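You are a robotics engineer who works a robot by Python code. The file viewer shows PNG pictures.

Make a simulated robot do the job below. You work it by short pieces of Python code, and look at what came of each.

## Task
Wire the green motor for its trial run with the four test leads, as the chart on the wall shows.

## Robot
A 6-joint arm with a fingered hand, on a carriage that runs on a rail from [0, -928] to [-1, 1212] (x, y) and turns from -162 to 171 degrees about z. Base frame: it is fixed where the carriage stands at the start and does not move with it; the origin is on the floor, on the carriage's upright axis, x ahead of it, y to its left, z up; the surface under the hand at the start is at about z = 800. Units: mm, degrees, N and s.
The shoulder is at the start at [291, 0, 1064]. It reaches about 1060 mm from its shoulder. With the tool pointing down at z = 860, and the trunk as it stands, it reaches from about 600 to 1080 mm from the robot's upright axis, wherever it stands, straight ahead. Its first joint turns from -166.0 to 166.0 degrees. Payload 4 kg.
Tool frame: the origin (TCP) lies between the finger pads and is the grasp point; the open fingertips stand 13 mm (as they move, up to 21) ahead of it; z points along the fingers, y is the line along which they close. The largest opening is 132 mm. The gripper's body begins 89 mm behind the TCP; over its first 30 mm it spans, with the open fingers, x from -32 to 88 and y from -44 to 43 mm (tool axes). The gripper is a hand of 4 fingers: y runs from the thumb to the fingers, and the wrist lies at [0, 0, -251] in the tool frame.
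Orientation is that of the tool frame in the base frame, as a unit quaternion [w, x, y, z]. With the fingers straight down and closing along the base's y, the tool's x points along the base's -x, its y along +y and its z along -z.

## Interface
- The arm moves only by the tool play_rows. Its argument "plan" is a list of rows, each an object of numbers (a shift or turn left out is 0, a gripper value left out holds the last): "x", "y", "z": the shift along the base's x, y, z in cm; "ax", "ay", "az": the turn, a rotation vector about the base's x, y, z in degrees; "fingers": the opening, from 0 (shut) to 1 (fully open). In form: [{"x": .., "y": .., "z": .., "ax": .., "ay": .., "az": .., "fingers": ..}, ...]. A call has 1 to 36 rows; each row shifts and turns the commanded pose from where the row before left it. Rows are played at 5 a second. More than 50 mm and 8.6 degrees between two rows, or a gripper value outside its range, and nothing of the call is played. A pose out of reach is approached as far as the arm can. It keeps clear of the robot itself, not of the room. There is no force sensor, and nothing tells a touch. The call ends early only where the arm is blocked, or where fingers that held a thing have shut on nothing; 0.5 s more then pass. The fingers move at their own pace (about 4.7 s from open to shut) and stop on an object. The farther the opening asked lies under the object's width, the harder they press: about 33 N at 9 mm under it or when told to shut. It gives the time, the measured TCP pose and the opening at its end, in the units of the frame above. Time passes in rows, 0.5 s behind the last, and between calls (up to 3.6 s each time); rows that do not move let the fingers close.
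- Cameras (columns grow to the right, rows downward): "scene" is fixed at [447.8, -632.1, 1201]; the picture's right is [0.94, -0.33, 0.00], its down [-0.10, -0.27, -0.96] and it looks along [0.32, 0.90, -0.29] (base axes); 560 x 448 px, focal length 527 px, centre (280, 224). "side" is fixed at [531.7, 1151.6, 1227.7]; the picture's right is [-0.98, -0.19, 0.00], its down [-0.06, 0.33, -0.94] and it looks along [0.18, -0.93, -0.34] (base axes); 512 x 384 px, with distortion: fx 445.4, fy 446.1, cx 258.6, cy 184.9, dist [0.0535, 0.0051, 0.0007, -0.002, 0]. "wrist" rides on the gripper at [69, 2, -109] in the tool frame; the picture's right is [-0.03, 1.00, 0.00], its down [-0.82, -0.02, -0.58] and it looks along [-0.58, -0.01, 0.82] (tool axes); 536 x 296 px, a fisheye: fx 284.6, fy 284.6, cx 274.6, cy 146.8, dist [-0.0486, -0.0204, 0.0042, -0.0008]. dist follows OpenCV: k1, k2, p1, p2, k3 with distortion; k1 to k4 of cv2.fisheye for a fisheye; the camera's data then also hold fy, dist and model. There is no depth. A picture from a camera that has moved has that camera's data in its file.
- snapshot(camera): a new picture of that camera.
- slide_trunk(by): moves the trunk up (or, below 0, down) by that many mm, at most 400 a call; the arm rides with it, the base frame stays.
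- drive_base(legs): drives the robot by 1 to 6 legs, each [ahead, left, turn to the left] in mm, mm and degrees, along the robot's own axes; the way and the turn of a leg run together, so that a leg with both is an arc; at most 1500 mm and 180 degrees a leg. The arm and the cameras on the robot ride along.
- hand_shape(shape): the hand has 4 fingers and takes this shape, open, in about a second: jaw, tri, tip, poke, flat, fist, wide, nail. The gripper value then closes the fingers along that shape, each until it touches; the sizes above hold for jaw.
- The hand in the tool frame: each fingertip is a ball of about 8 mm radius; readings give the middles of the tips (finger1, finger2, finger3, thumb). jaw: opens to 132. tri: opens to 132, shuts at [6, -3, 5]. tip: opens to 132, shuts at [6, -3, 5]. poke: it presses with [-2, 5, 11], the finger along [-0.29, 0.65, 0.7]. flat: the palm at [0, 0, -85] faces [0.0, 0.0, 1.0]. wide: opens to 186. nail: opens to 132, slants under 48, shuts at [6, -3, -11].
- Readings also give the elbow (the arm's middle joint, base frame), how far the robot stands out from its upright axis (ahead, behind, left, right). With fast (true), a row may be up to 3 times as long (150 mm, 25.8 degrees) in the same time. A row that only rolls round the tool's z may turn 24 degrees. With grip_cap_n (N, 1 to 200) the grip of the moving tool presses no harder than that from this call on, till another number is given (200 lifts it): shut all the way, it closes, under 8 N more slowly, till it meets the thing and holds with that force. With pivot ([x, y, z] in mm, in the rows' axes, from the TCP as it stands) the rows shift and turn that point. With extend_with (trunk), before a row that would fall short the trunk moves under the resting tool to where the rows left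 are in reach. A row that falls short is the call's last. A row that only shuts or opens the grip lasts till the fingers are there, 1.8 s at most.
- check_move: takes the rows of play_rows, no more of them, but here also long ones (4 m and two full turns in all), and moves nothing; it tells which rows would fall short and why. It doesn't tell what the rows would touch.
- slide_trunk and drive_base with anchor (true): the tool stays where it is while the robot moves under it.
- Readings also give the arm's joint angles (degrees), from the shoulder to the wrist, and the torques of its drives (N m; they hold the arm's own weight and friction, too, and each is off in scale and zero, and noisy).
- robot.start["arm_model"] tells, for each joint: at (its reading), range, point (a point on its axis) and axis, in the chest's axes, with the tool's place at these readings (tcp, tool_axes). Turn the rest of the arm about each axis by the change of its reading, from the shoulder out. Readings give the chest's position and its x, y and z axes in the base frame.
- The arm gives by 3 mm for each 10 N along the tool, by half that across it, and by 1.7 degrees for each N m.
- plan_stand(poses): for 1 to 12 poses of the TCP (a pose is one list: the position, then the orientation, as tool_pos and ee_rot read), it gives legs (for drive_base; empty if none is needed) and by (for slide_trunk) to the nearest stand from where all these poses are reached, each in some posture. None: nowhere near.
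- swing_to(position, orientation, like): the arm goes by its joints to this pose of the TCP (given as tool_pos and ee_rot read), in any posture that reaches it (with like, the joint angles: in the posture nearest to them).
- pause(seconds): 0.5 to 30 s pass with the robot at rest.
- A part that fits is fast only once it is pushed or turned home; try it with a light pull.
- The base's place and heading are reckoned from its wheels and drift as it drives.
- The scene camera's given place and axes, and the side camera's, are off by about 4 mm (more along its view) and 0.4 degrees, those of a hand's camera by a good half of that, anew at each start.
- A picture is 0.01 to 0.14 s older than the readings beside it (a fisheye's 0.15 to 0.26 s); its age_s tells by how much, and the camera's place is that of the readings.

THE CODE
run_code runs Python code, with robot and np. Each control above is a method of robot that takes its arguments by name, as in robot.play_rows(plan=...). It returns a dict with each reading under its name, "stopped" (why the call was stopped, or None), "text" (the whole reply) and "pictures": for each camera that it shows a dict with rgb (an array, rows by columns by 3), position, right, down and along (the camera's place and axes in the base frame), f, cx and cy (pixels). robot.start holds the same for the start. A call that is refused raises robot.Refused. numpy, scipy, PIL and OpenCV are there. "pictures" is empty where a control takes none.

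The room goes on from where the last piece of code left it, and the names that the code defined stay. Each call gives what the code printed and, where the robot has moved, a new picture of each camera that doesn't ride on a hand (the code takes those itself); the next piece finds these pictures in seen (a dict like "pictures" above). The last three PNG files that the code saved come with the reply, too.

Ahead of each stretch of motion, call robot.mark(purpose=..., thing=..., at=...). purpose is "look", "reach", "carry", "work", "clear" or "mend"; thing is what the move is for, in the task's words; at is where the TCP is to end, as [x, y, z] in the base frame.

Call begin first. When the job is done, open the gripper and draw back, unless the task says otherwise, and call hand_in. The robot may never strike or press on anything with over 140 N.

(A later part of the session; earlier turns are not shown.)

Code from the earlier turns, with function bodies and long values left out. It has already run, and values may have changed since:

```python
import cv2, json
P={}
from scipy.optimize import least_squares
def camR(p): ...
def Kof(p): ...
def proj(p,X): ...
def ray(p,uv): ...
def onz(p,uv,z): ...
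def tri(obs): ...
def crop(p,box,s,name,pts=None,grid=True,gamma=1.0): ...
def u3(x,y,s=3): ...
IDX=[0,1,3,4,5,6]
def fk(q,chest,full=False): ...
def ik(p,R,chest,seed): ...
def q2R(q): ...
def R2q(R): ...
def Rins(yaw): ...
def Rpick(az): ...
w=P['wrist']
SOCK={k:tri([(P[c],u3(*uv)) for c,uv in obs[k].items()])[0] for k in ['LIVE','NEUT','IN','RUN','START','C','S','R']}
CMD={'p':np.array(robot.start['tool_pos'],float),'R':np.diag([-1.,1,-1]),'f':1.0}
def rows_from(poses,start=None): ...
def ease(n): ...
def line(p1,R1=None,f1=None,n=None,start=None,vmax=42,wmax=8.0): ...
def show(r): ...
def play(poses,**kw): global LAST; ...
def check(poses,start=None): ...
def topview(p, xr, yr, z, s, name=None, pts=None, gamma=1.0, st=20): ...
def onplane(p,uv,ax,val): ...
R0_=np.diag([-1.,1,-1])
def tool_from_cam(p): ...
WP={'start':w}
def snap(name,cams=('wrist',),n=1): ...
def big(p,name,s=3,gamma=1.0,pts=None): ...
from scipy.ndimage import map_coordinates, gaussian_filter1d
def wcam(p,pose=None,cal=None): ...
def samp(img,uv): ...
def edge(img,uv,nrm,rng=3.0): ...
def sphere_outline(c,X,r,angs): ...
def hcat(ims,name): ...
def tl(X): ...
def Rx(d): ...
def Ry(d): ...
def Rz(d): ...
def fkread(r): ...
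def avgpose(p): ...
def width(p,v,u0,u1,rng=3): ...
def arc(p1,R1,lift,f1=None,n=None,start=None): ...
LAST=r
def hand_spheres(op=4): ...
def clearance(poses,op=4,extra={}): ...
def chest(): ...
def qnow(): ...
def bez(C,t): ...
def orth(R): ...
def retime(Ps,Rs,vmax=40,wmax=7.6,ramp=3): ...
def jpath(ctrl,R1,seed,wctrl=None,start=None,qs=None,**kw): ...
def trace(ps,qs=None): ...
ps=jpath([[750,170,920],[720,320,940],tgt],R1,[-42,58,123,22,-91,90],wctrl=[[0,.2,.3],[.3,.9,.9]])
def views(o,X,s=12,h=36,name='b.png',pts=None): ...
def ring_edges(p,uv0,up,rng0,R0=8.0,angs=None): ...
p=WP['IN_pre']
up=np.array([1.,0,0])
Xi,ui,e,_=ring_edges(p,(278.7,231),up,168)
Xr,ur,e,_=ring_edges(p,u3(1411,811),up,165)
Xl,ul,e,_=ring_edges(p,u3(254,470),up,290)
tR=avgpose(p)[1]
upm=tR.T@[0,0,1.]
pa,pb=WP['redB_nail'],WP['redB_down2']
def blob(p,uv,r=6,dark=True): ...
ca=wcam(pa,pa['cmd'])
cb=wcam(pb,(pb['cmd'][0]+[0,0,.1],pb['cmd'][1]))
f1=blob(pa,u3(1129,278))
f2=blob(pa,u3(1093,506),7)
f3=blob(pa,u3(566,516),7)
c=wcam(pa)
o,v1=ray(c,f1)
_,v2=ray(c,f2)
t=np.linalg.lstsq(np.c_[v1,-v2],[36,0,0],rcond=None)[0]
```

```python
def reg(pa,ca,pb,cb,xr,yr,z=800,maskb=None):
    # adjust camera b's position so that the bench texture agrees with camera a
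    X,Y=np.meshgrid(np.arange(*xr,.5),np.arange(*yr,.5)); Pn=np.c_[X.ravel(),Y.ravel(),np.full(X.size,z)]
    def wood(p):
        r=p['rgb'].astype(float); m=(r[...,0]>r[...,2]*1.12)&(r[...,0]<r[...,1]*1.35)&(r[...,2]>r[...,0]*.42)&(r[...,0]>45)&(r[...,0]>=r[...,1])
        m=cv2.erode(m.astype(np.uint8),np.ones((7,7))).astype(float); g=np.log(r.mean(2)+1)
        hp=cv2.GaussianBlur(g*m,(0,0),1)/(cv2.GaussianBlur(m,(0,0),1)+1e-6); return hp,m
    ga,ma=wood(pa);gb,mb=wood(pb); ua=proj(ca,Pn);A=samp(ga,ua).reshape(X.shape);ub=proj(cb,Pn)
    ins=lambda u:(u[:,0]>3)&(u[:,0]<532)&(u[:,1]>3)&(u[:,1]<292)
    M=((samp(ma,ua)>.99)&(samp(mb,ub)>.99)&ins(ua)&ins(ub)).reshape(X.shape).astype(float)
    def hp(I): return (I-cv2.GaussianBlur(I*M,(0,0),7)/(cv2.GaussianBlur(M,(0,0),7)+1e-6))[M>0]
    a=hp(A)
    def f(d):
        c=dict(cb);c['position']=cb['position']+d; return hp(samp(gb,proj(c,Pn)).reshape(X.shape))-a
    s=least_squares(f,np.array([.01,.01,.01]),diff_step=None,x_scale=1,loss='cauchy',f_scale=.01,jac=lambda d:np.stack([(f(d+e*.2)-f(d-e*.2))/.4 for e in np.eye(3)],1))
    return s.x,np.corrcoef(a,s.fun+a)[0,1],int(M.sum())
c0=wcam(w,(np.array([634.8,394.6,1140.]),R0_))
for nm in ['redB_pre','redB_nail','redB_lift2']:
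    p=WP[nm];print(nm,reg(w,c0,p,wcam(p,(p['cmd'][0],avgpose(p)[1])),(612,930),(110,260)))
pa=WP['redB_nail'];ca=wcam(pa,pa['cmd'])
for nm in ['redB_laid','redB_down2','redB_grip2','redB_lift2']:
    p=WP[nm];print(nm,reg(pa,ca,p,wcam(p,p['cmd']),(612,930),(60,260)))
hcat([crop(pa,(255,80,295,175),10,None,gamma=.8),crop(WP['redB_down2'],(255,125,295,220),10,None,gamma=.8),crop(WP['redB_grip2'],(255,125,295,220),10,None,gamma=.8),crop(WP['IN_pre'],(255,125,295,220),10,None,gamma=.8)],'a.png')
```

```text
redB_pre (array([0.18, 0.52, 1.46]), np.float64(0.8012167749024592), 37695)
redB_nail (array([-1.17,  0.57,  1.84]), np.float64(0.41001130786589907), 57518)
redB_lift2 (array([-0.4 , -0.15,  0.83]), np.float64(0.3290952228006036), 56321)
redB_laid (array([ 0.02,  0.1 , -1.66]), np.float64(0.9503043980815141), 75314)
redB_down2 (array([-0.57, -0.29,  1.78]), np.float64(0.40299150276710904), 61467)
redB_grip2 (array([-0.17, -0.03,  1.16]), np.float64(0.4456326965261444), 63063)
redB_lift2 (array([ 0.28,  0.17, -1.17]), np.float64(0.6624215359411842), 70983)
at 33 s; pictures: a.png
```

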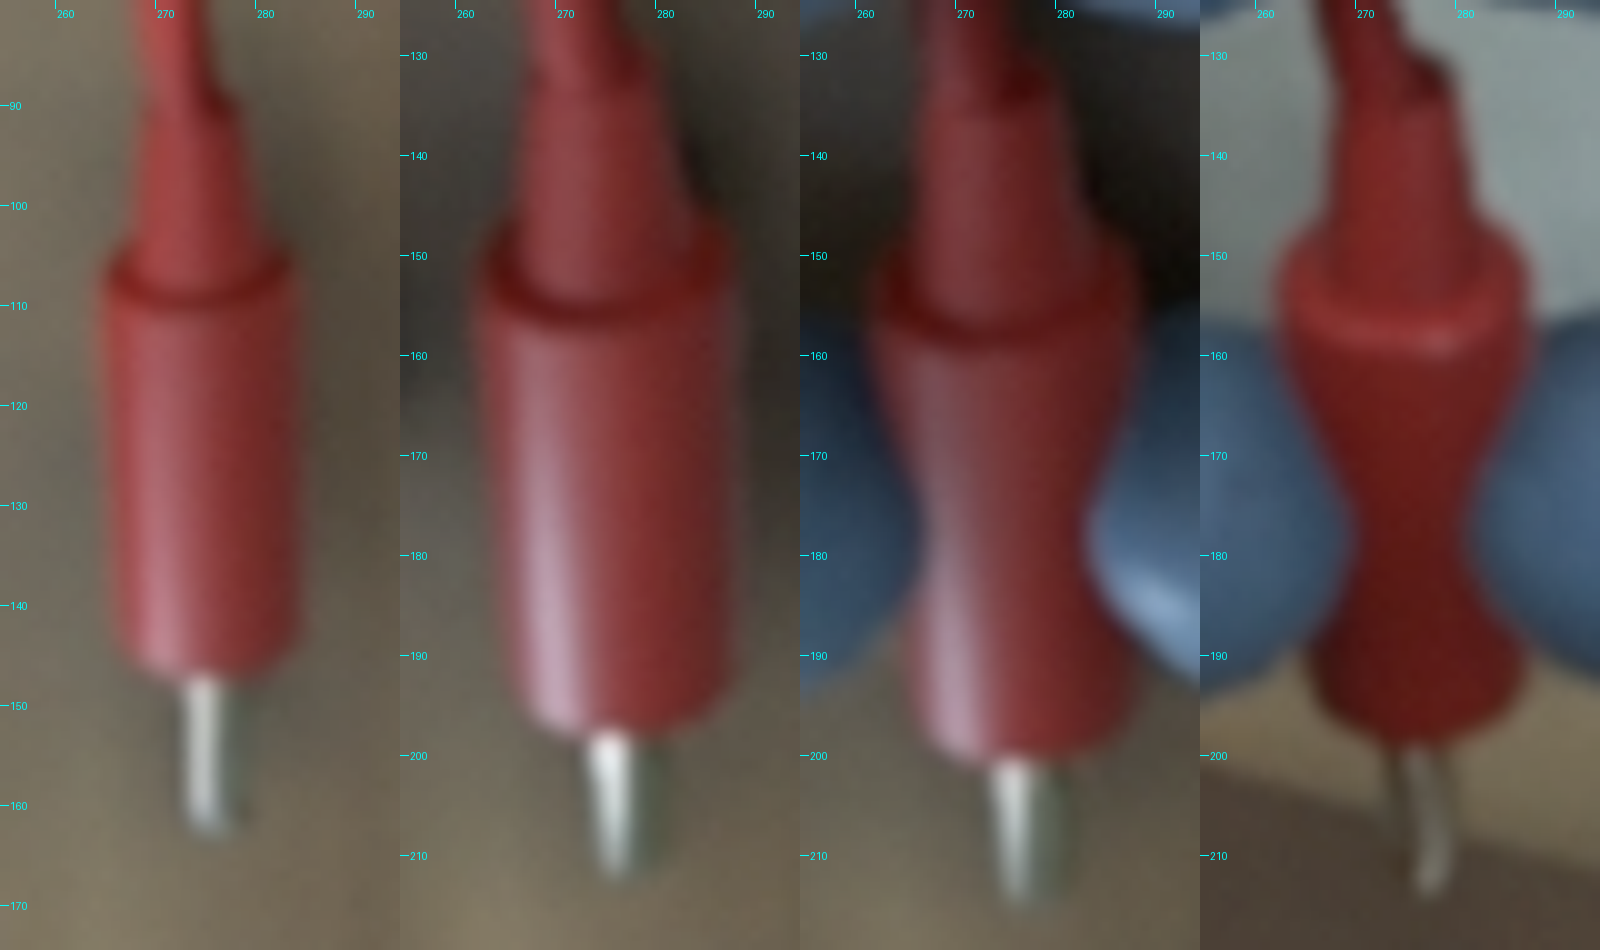

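```python
o=snap('IN_pre',('wrist',),n=6); p=o['wrist']; c=wcam(p)
Xi,ui,e,_=ring_edges(p,(278.7,231),up,168,7.7); print(Xi,ui,e)
Xr,ur,e,_=ring_edges(p,u3(1411,811),up,185,7.7); print(Xr,ur,e)
Xl,ul,e,_=ring_edges(p,u3(254,470),up,280,7.7); print(Xl,ul,e)
o_,vi=ray(c,ui);_,vr=ray(c,ur);_,vl=ray(c,ul); a=vi/-(vi@up);b=vr/-(vr@up);l=vl/-(vl@up); h=124/np.linalg.norm(a-b); print('h',h,'IN',o_+a*h,'LIVE dist',np.linalg.norm(a-l)*h)
print('tip',onplane(c,(277,214.7),2,-7.5),'rear',onplane(c,(274.8,152),2,-7.5),'front',onplane(c,(276.2,193),2,-7.5))
crop(p,(245,120,305,250),10,'a.png',gamma=.6)
```

```text
cam-derived tcp [851.13 377.17 911.39] err [-1.49  1.15  0.39] [-0.16  0.05  0.16]
[-65.89   0.96  -6.45] [278.77 231.5 ] 0.055448146007839316
[-66.09 115.86 -52.88] [469.85 270.54] 0.0724110234789479
[ -57.89 -176.49   59.63] [ 84.54 156.42] 0.29331592691983843
h 134.10269913024436 IN [-66.1    0.96  -6.28] LIVE dist 204.1418843638357
tip [-49.29   0.24  -7.5 ] rear [-6.97  0.12 -7.5 ] front [-32.55   0.17  -7.5 ]
at 33 s; pictures: a.png
```

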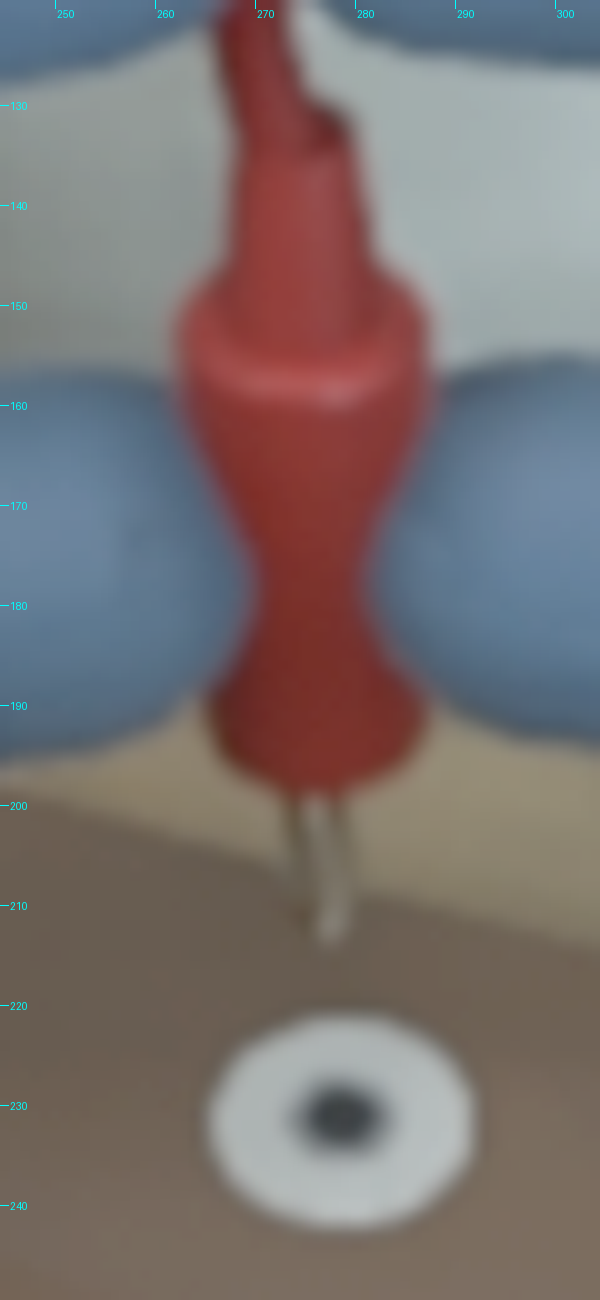

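```python
import time
def rest(name,cams=('wrist','scene','side')):
    for _ in range(4): robot.snapshot(camera='wrist')
    return snap(name,cams,n=3)
R=CMD['R']; tgt=CMD['p']+R@np.array([-16.3,0.85,1.1])
r=play(line(tgt,R,None,n=5)); print(fkread(LAST)[0]-CMD['p'])
o=rest('IN_near'); p=o['wrist']
Xi,ui,e,_=ring_edges(p,proj(wcam(p),[-49.6,0.1,-7.5]),up,156,7.7); print(Xi,ui,e)
crop(p,(235,120,315,250),9,'a.png',gamma=.7); views(o,SOCK['IN'])
```

```text
t 34.8 stop None pos [853.0, 377.5, 895.1] err [-0.96  1.85  0.4 ] rot err [-0.08 -0.02  0.25] open 0.5
  q [-40.7, 56.0, 0.0, 120.8, 18.6, -86.9, 88.9] tau [0.32, -26.92, 0.0, -1.58, -0.01, -1.02, 0.09] chest [290.7, -1.7, 1064.0]
  tips [[17.9, 5.8, -10.2], [-18.1, 10.0, -11.7], [-17.7, -11.1, -12.2], [18.0, -8.4, -9.4]]
[-0.81  0.84 -0.39]
cam-derived tcp [852.18 376.36 894.04] err [-1.78  0.71 -0.66] [-0.2   0.12  0.12]
[-50.37   0.73  -7.68] [277.94 216.21] 0.07917697089645603
at 36 s; pictures: scene, side, a.png, b.png
```

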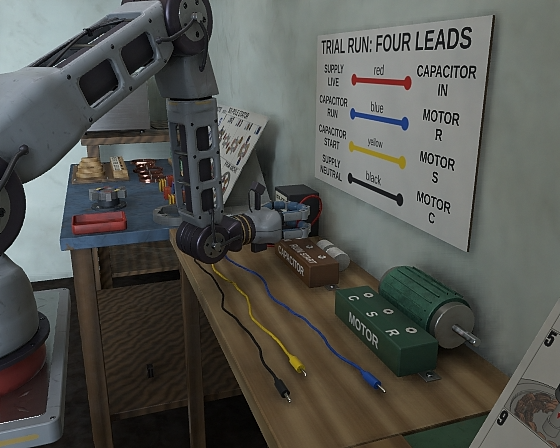

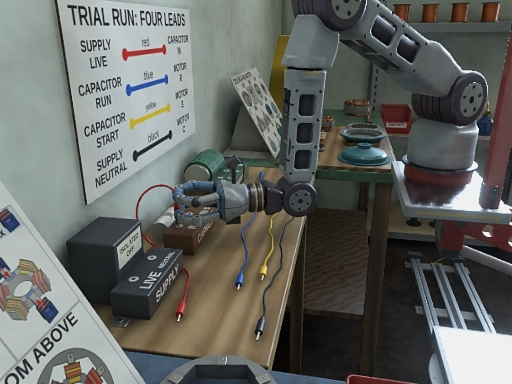

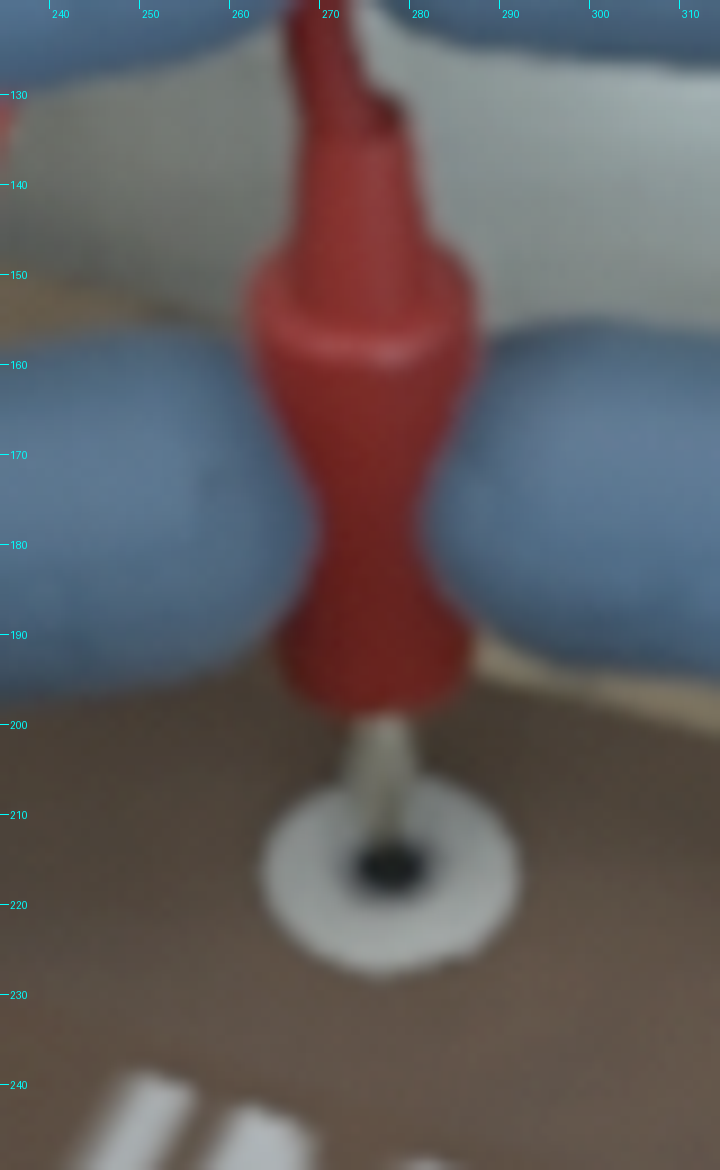

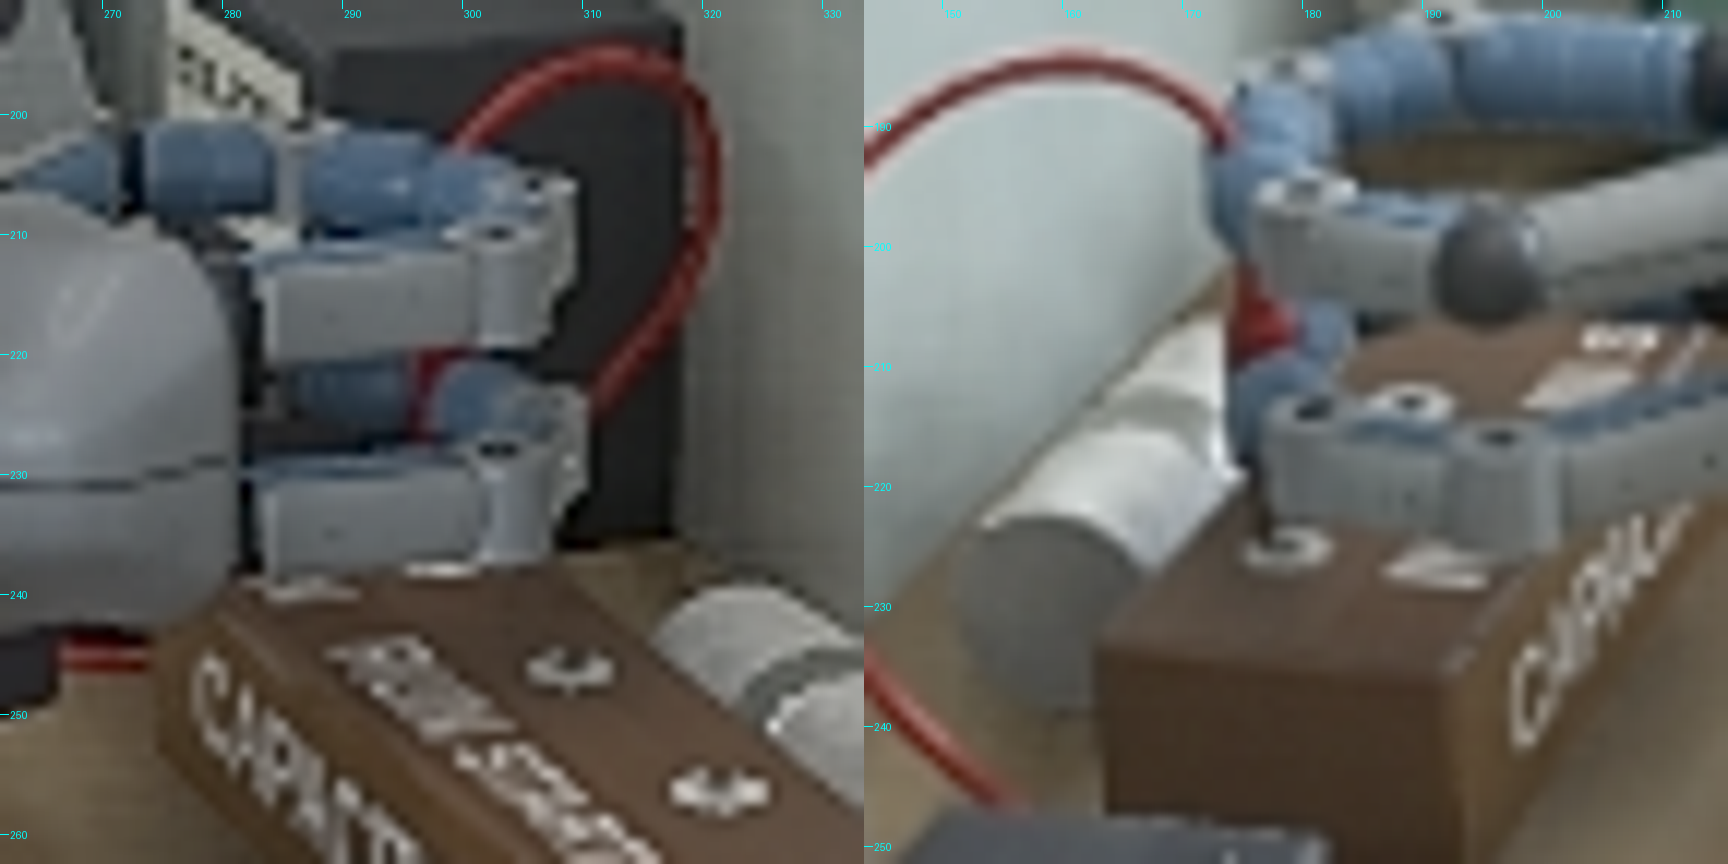

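```python
o2=snap('IN_near',('side',),n=12)
a=WP['IN_pre_side']['rgb'].astype(float).mean(2);b=o2['side']['rgb'].astype(float).mean(2)
print(np.arange(173,185));print(np.round(a[220:229,173:185]).astype(int));print(np.round(b[218:229,173:185]).astype(int))
hcat([crop(WP['IN_pre_side'],(165,198,195,234),24,None,gamma=.7),crop(o2['side'],(165,198,195,234),24,None,gamma=.7)],'a.png')
```

```text
[173 174 175 176 177 178 179 180 181 182 183 184]
[[139 159  92  48  57  58  57  57  58  58  60  58]
 [135  69  49  55  59  59  59  59  60  63  63  64]
 [ 82  53  54  59  59  58  58  61  62  64  65  64]
 [ 53  56  58  55  56  55  54  58  58  60  65  67]
 [ 56  57  54  62  89 125 140 146 131  86  64  66]
 [ 56  54  77 140 137  93  66 122 170 141  78  65]
 [ 57  57  84 149 141 113 111 142 148 105  66  67]
 [ 57  56  56  76  83  88  91  83  76  66  65  68]
 [ 58  57  57  56  56  58  58  56  61  63  66  68]]
[[205 123  24  22  55  71  66  68  71  76  80  83]
 [177 203 110  24  43  70  67  68  71  74  76  79]
 [150 120  67  22  44  74  68  68  72  74  72  73]
 [141  60  37  27  41  73  68  68  71  72  70  70]
 [ 73  38  42  31  27  61  68  68  71  72  69  69]
 [ 39  41  43  31  21  41  58  52  59  64  60  63]
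 [ 42  43  42  33  23  75 100 115 110  74  57  58]
 [ 45  42  56  75  40  52  54  98 146 119  66  57]
 [ 47  43  60 102  95  85  91 110 125  88  56  55]
 [ 48  44  42  56  61  66  72  63  63  56  55  58]
 [ 48  45  45  43  43  43  45  48  52  53  56  57]]
at 36 s; pictures: a.png
```

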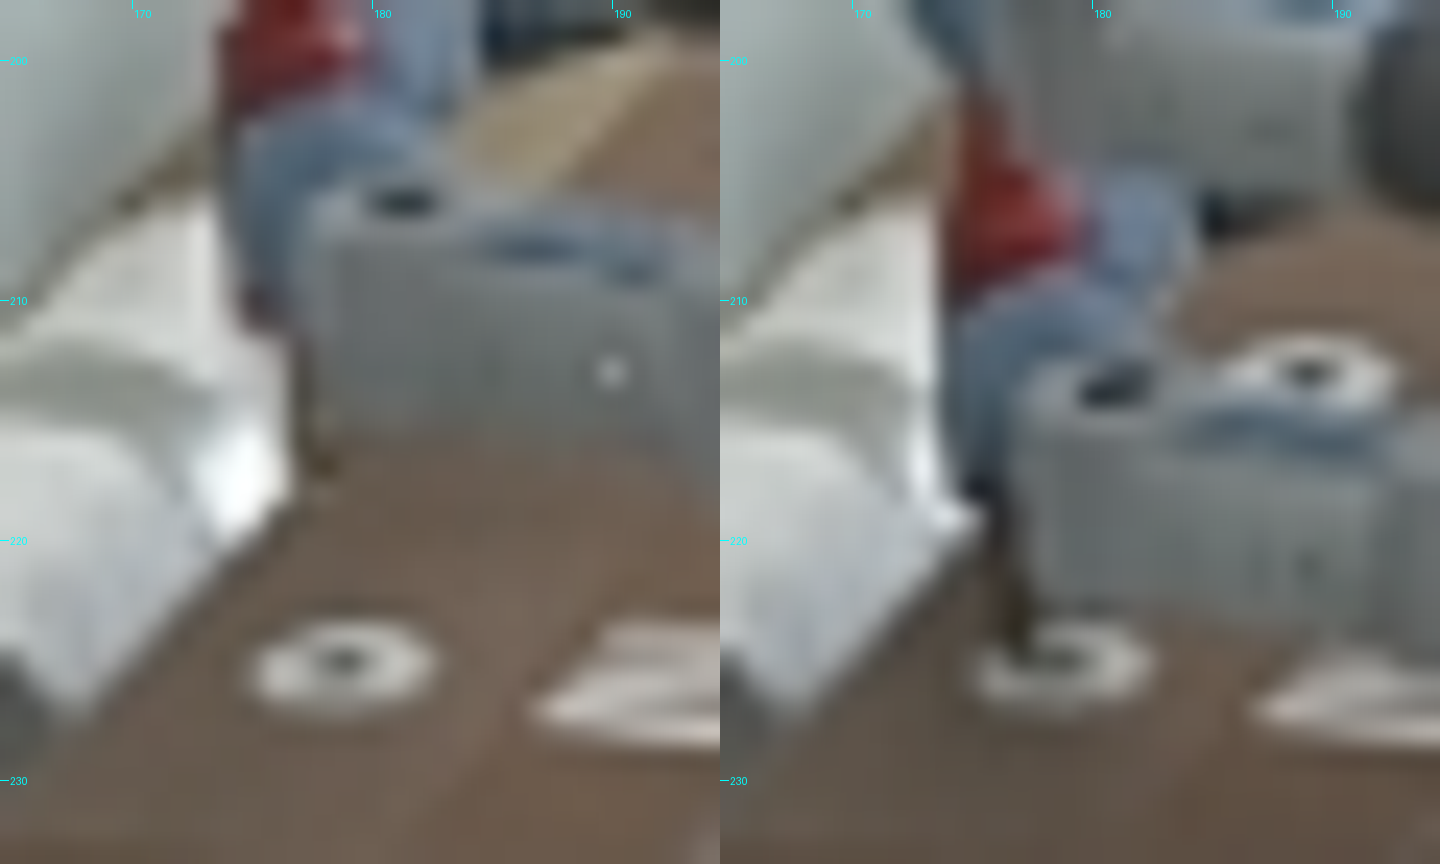

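```python
def tri_rel(pw,uw,Xring_tool,pf,uf,uring):
    pose=(pw['cmd'][0],pw['cmd'][1]); cw=wcam(pw,pose); Xr=pose[0]+pose[1]@Xring_tool
    d=proj(pf,Xr)-np.array(uring); X,e=tri([(cw,np.array(uw)),(pf,np.array(uf)+d)]); return pose[1].T@(X-pose[0]),e
print(tri_rel(WP['IN_pre'],(276.9,212.5),np.array([-65.9,.96,-6.4]),P['side'],(177.8,217.3),(178.85,225.2)))
print(tri_rel(WP['IN_near'],(276.9,212.5),Xi,P['side'],(177.0,224.9),(178.85,225.2)))
print('rear',tri_rel(WP['IN_near'],(274.8,152),Xi,P['side'],(176.6,205.2),(178.85,225.2)))
print('rear',tri_rel(WP['IN_pre'],(274.8,152),np.array([-65.9,.96,-6.4]),P['side'],(176.8,198),(178.85,225.2)))
f3=blob(WP['IN_pre'],u3(611,511),7);print('f3 dip screw',tri_rel(WP['IN_pre'],f3,np.array([-65.9,.96,-6.4]),P['side'],(181.3,205.9),(178.85,225.2)))
```

```text
(array([-48.56,   0.36,  -5.79]), [array([ 0.3, -1. ]), array([0.2, 0.2])])
(array([-49.74,   0.38,  -4.61]), [array([ 0.3, -1.2]), array([0.3, 0.2])])
rear (array([-7.01,  0.33, -6.26]), [array([ 0.5, -1.6]), array([0.3, 0.3])])
rear (array([-7.12,  0.29, -6.24]), [array([ 0.4, -1.4]), array([0.2, 0.3])])
f3 dip screw (array([-11.25, -31.99, -13.64]), [array([ 0.2, -0.8]), array([0.2, 0.1])])
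at 36 s; pictures: none, as the robot has not moved
```

```python
R=CMD['R'];p0=CMD['p']; p1=p0+R@np.array([0.3,0.35,-2.6])
robot.mark(purpose='work',thing='red plug into CAPACITOR IN',at=(p1+[0,0,-16]).tolist())
r=play([((p0+p1)/2,R,None),(p1,R,None)]+[(p1+[0,0,-d],R,None) for d in (0.5,2,4,6)]); print(fkread(LAST)[0]-CMD['p'])
o=rest('IN_1'); p=o['wrist']
SIDEANG=np.r_[np.arange(50,311,10)]
Xi,ui,e,E=ring_edges(p,proj(wcam(p),[-44.7,0.4,-5.1]),up,154,7.7,SIDEANG); print(Xi,ui,e)
hcat([crop(p,(235,120,315,250),7,None,gamma=.7),crop(o['side'],(165,198,195,234),24,None,gamma=.7)],'a.png')
```

```text
t 37.7 stop None pos [852.0, 376.9, 890.6] err [0.32 2.55 1.6 ] rot err [-0.11  0.14  0.1 ] open 0.5
  q [-40.7, 56.5, 0.0, 121.0, 18.6, -87.5, 89.2] tau [-0.31, -25.94, 0.13, -2.41, 0.1, -0.88, 0.15] chest [290.7, -1.7, 1064.0]
  tips [[17.9, 5.8, -10.2], [-18.1, 10.0, -11.7], [-17.7, -11.1, -12.2], [18.0, -8.4, -9.4]]
[-0.64  0.28  1.05]
cam-derived tcp [850.84 374.22 890.09] err [-0.84 -0.13  1.09] [-0.04  0.16  0.1 ]
[-47.9    0.02  -4.61] [276.52 209.13] 0.05638399684428297
at 38 s; pictures: scene, side, a.png
```

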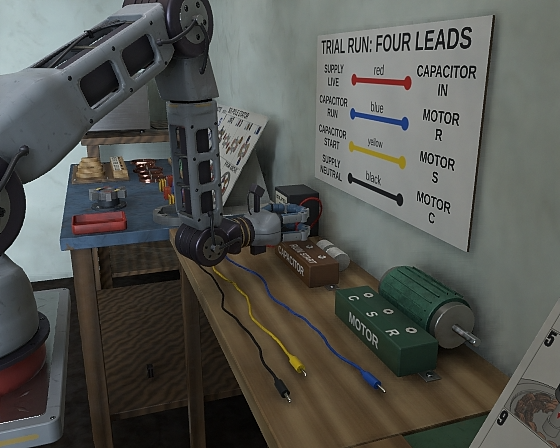

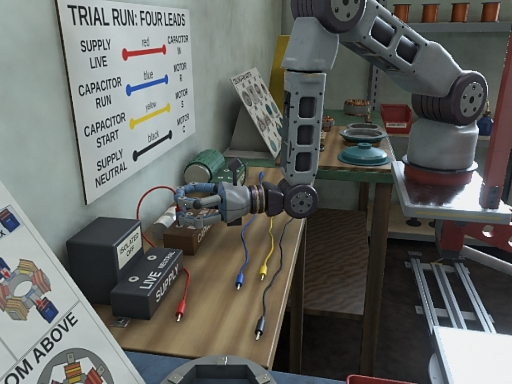

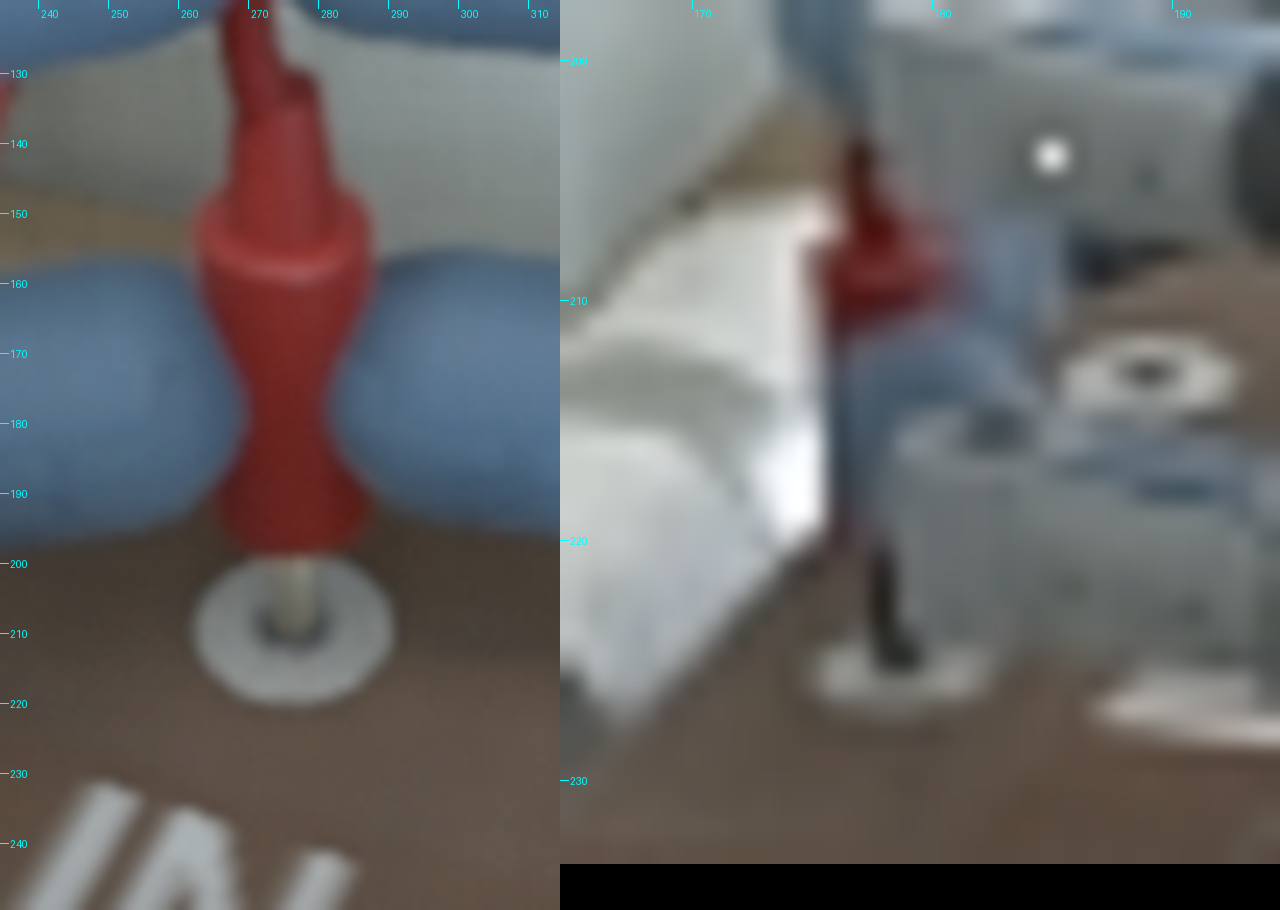

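```python
R=CMD['R'];p0=CMD['p']
r=play([(p0+[0,0,-d],R,None) for d in (1.5,3.5,5.5,7)]); print(fkread(LAST)[0]-CMD['p'])
o=rest('IN_2'); p=o['wrist']
Xi,ui,e,E=ring_edges(p,proj(wcam(p),[-40,0.2,-5.1]),up,150,7.7,SIDEANG); print(Xi,ui,e)
hcat([crop(p,(235,120,315,250),7,None,gamma=.7),crop(o['side'],(165,198,195,234),24,None,gamma=.7)],'a.png')
```

```text
t 39.0 stop None pos [851.1, 376.1, 883.1] err [-0.58  1.75  1.1 ] rot err [0.05 0.17 0.25] open 0.5
  q [-40.7, 57.5, 0.0, 120.5, 18.5, -88.0, 89.4] tau [1.52, -23.16, 0.43, -1.49, 0.37, -0.19, 0.01] chest [290.6, -1.7, 1064.1]
  tips [[17.9, 5.8, -10.2], [-18.1, 10.0, -11.7], [-17.7, -11.1, -12.2], [18.0, -8.4, -9.4]]
[-0.76  0.77  1.2 ]
cam-derived tcp [851.08 375.67 883.89] err [-0.6   1.32  1.89] [-0.01  0.17  0.17]
[-40.14  -0.05  -4.32] [276.08 198.96] 0.05758296114463057
at 39 s; pictures: scene, side, a.png
```

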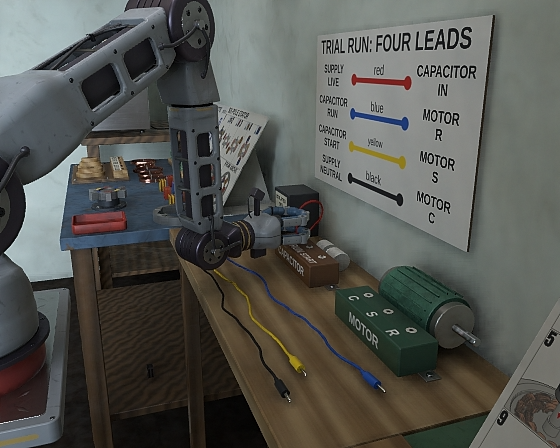

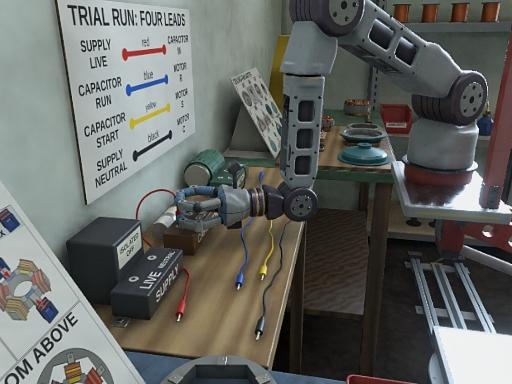

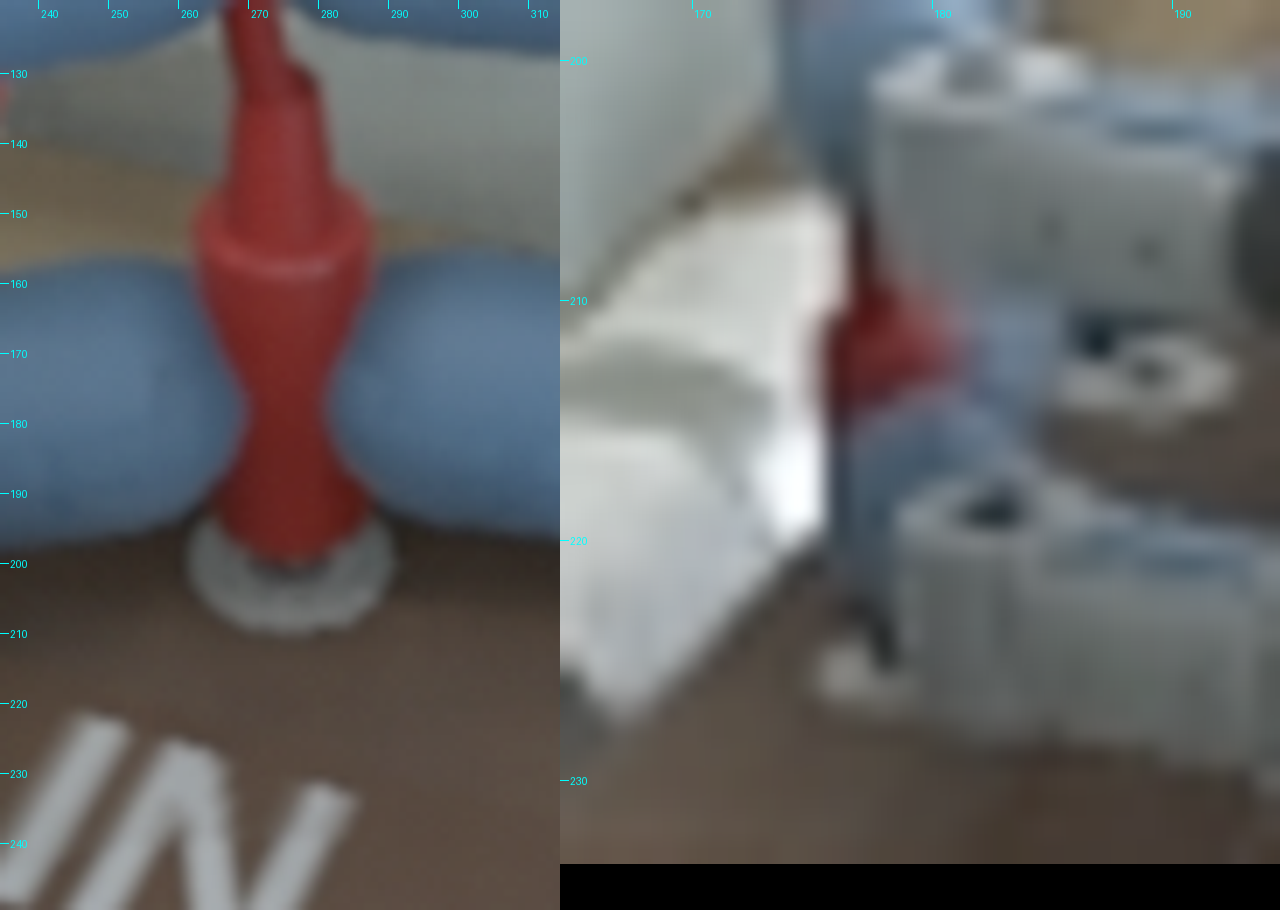

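```python
def force(r,tau0,pt=(-40,0,-6)):
    q=np.array(r['joint angles'])[IDX];ch=np.array(r['chest position']); f=lambda q:(lambda a:a[0]+a[1]@np.array(pt))(fk(q,ch))
    J=np.stack([(f(q+e*.1)-f(q-e*.1))/np.radians(.2)/1000 for e in np.eye(6)],1)
    W=1/np.array([.45,.6,.45,.12,.1,.08]); d=(np.array(r['joint torques'])-tau0)[IDX]
    F=np.linalg.lstsq(-J.T*W[:,None],d*W,rcond=None)[0]; return fk(q,ch)[1].T@F
tau0=np.mean([WP[k]['read']['joint torques'] for k in ('IN_pre','IN_near')],0)
print('F tool',force(WP['IN_1']['read'],tau0),force(LAST,tau0))
R=CMD['R'];p0=CMD['p']
r=play([(p0+[0,0,-d]+R@np.array([0,-0.3,-0.3])*min(1,d/3),R,None) for d in (1.5,3.5,5.5,6.5)]); print(fkread(LAST)[0]-CMD['p'],'F',force(LAST,tau0))
o=rest('IN_3'); p=o['wrist']
Xi,ui,e,E=ring_edges(p,proj(wcam(p),[-34.5,0.2,-5.1]),up,147,7.7,np.arange(90,271,10)); print(Xi,ui,e)
hcat([crop(p,(235,120,315,250),7,None,gamma=.7),crop(o['side'],(165,198,195,234),24,None,gamma=.7)],'a.png')
```

```text
F tool [ 1.03 -0.19 -0.84] [ 4.23 -1.9  -1.69]
t 40.1 stop None pos [851.2, 376.1, 878.1] err [-0.09  1.59  2.6 ] rot err [0.08 0.02 0.1 ] open 0.5
  q [-40.7, 58.4, 0.0, 120.1, 18.6, -88.6, 89.6] tau [0.35, -22.03, -0.61, -0.86, 0.1, 0.58, 0.07] chest [290.6, -1.8, 1064.1]
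  tips [[17.9, 5.8, -10.2], [-18.1, 10.0, -11.7], [-17.7, -11.1, -12.2], [18.0, -8.4, -9.4]]
[-0.39 -0.1   1.82] F [ 7.14 -0.53 -1.67]
cam-derived tcp [850.75 375.02 876.26] err [-0.54  0.51  0.76] [-0.03  0.12  0.15]
[-39.3   -0.09  -1.42] [275.95 194.02] 0.05790927382292388
at 40 s; pictures: scene, side, a.png
```

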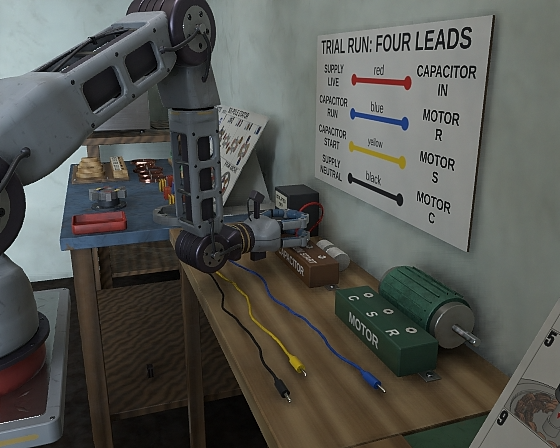

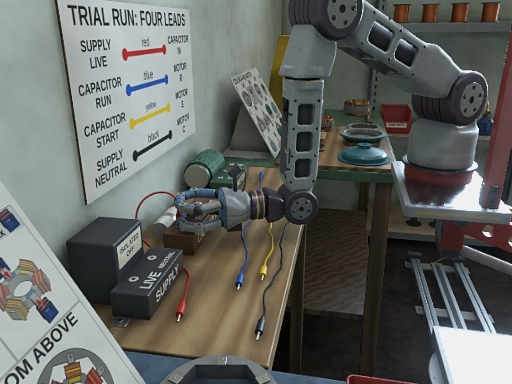

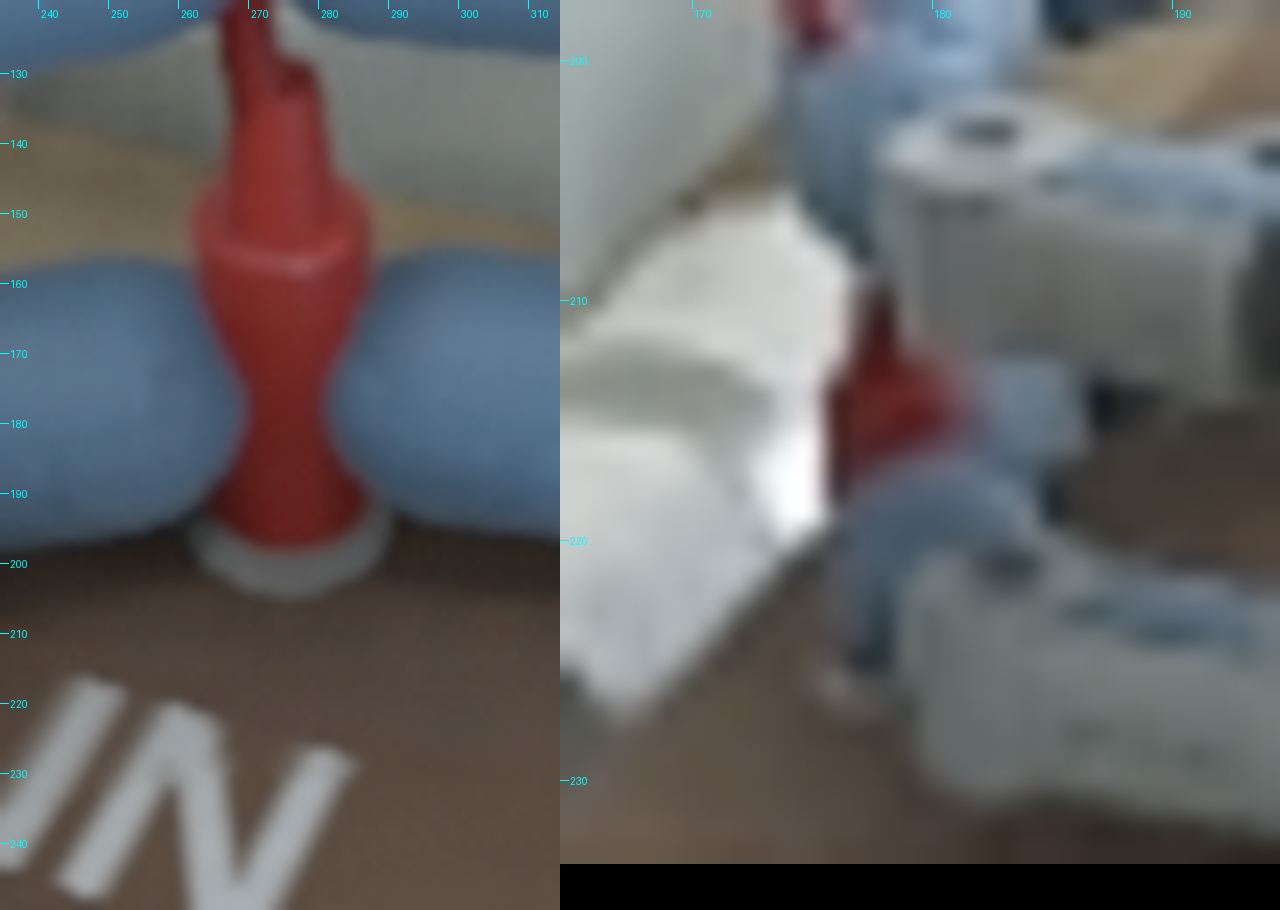

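```python
def gap(p,u=276,v0=190,v1=215):
    pr=np.mean([samp(p['rgb'],np.c_[np.full(int((v1-v0)*10),u+du),np.arange(int((v1-v0)*10))/10+v0]) for du in (-2,-1,0,1,2)],0)
    g=np.linalg.norm(gaussian_filter1d(pr,6,axis=0,order=1),axis=1)*10
    from scipy.signal import find_peaks
    return [(round(v0+i/10,1),round(float(g[i]),1)) for i in find_peaks(g,height=4)[0].tolist()]
print(gap(WP['IN_2']),gap(WP['IN_3']))
R=CMD['R'];p0=CMD['p']
r=play([(p0+[0,0,-d],R,None) for d in (1.5,3)]); print(fkread(LAST)[0]-CMD['p'],'F',force(LAST,tau0))
o=rest('IN_4'); p=o['wrist']; print(gap(p))
hcat([crop(p,(235,120,315,250),7,None,gamma=.7),crop(o['side'],(165,198,195,234),24,None,gamma=.7)],'a.png')
```

```text
[(199.5, 11.9), (203.1, 20.0), (209.6, 24.7)] [(198.1, 18.9), (204.7, 17.3)]
t 40.7 stop None pos [851.0, 377.5, 875.5] err [-0.29  2.99  3.  ] rot err [ 0.   -0.    0.02] open 0.5
  q [-40.7, 58.6, 0.0, 120.0, 18.6, -88.7, 89.5] tau [-0.25, -19.69, -0.1, -0.02, -0.02, 1.65, 0.12] chest [290.4, -1.9, 1064.2]
  tips [[17.9, 5.8, -10.2], [-18.1, 10.0, -11.7], [-17.7, -11.1, -12.2], [18.0, -8.4, -9.4]]
[-0.59 -0.2   3.53] F [11.49  0.23 -2.33]
cam-derived tcp [850.55 376.01 876.86] err [-0.74  1.49  4.36] [ 0.11 -0.1   0.11]
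[(198.0, 30.8), (201.6, 23.0)]
at 41 s; pictures: scene, side, a.png
```

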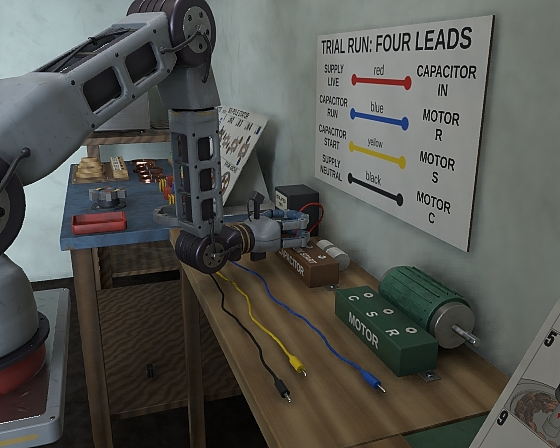

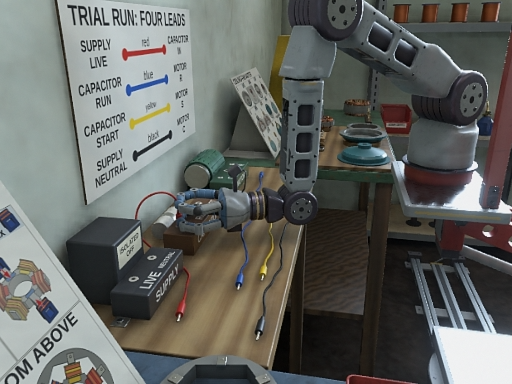

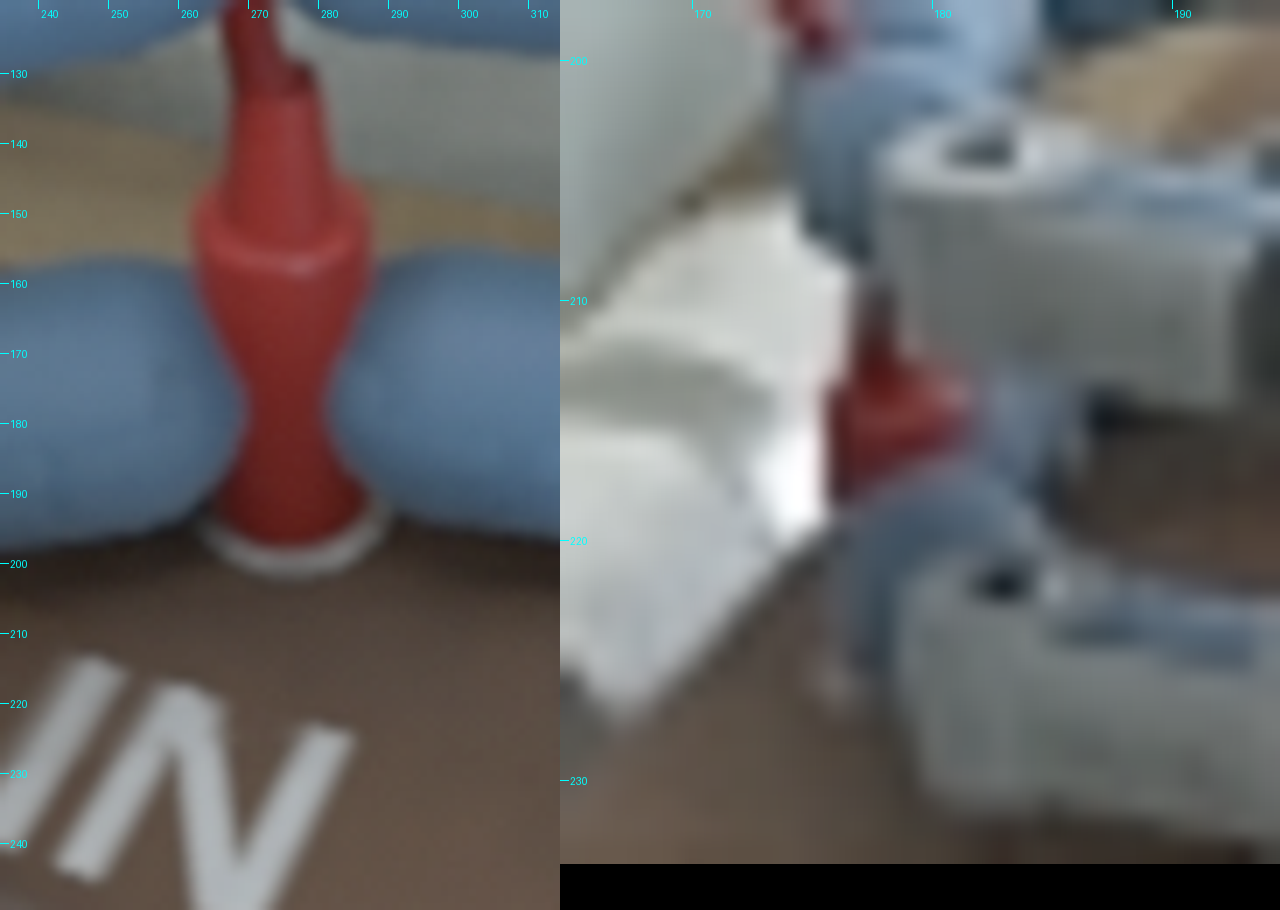

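```python
R=CMD['R'];p0=CMD['p']
r=play([(p0+[0,0,-1.3],R,None)]); print(fkread(LAST)[0]-CMD['p'],'F',force(LAST,tau0))
o=rest('IN_5'); p=o['wrist']; print(gap(p))
hcat([crop(p,(235,120,315,250),7,None,gamma=.7),crop(o['side'],(165,198,195,234),24,None,gamma=.7)],'a.png')
```

```text
t 41.1 stop None pos [851.1, 377.6, 875.2] err [-0.19  3.09  4.  ] rot err [ 0.11 -0.14  0.1 ] open 0.5
  q [-40.8, 58.7, 0.0, 119.9, 18.6, -88.7, 89.6] tau [-0.55, -17.09, -0.41, 0.83, -0.19, 2.44, 0.21] chest [290.3, -1.9, 1064.2]
  tips [[17.9, 5.8, -10.2], [-18.1, 10.6, -11.6], [-17.7, -11.1, -12.2], [18.0, -8.4, -9.4]]
[-1.1   0.99  4.16] F [14.83  0.89 -2.29]
cam-derived tcp [850.36 375.88 876.24] err [-0.93  1.36  5.04] [-0.03 -0.04  0.13]
[(197.5, 28.8), (200.6, 23.4)]
at 41 s; pictures: scene, side, a.png
```

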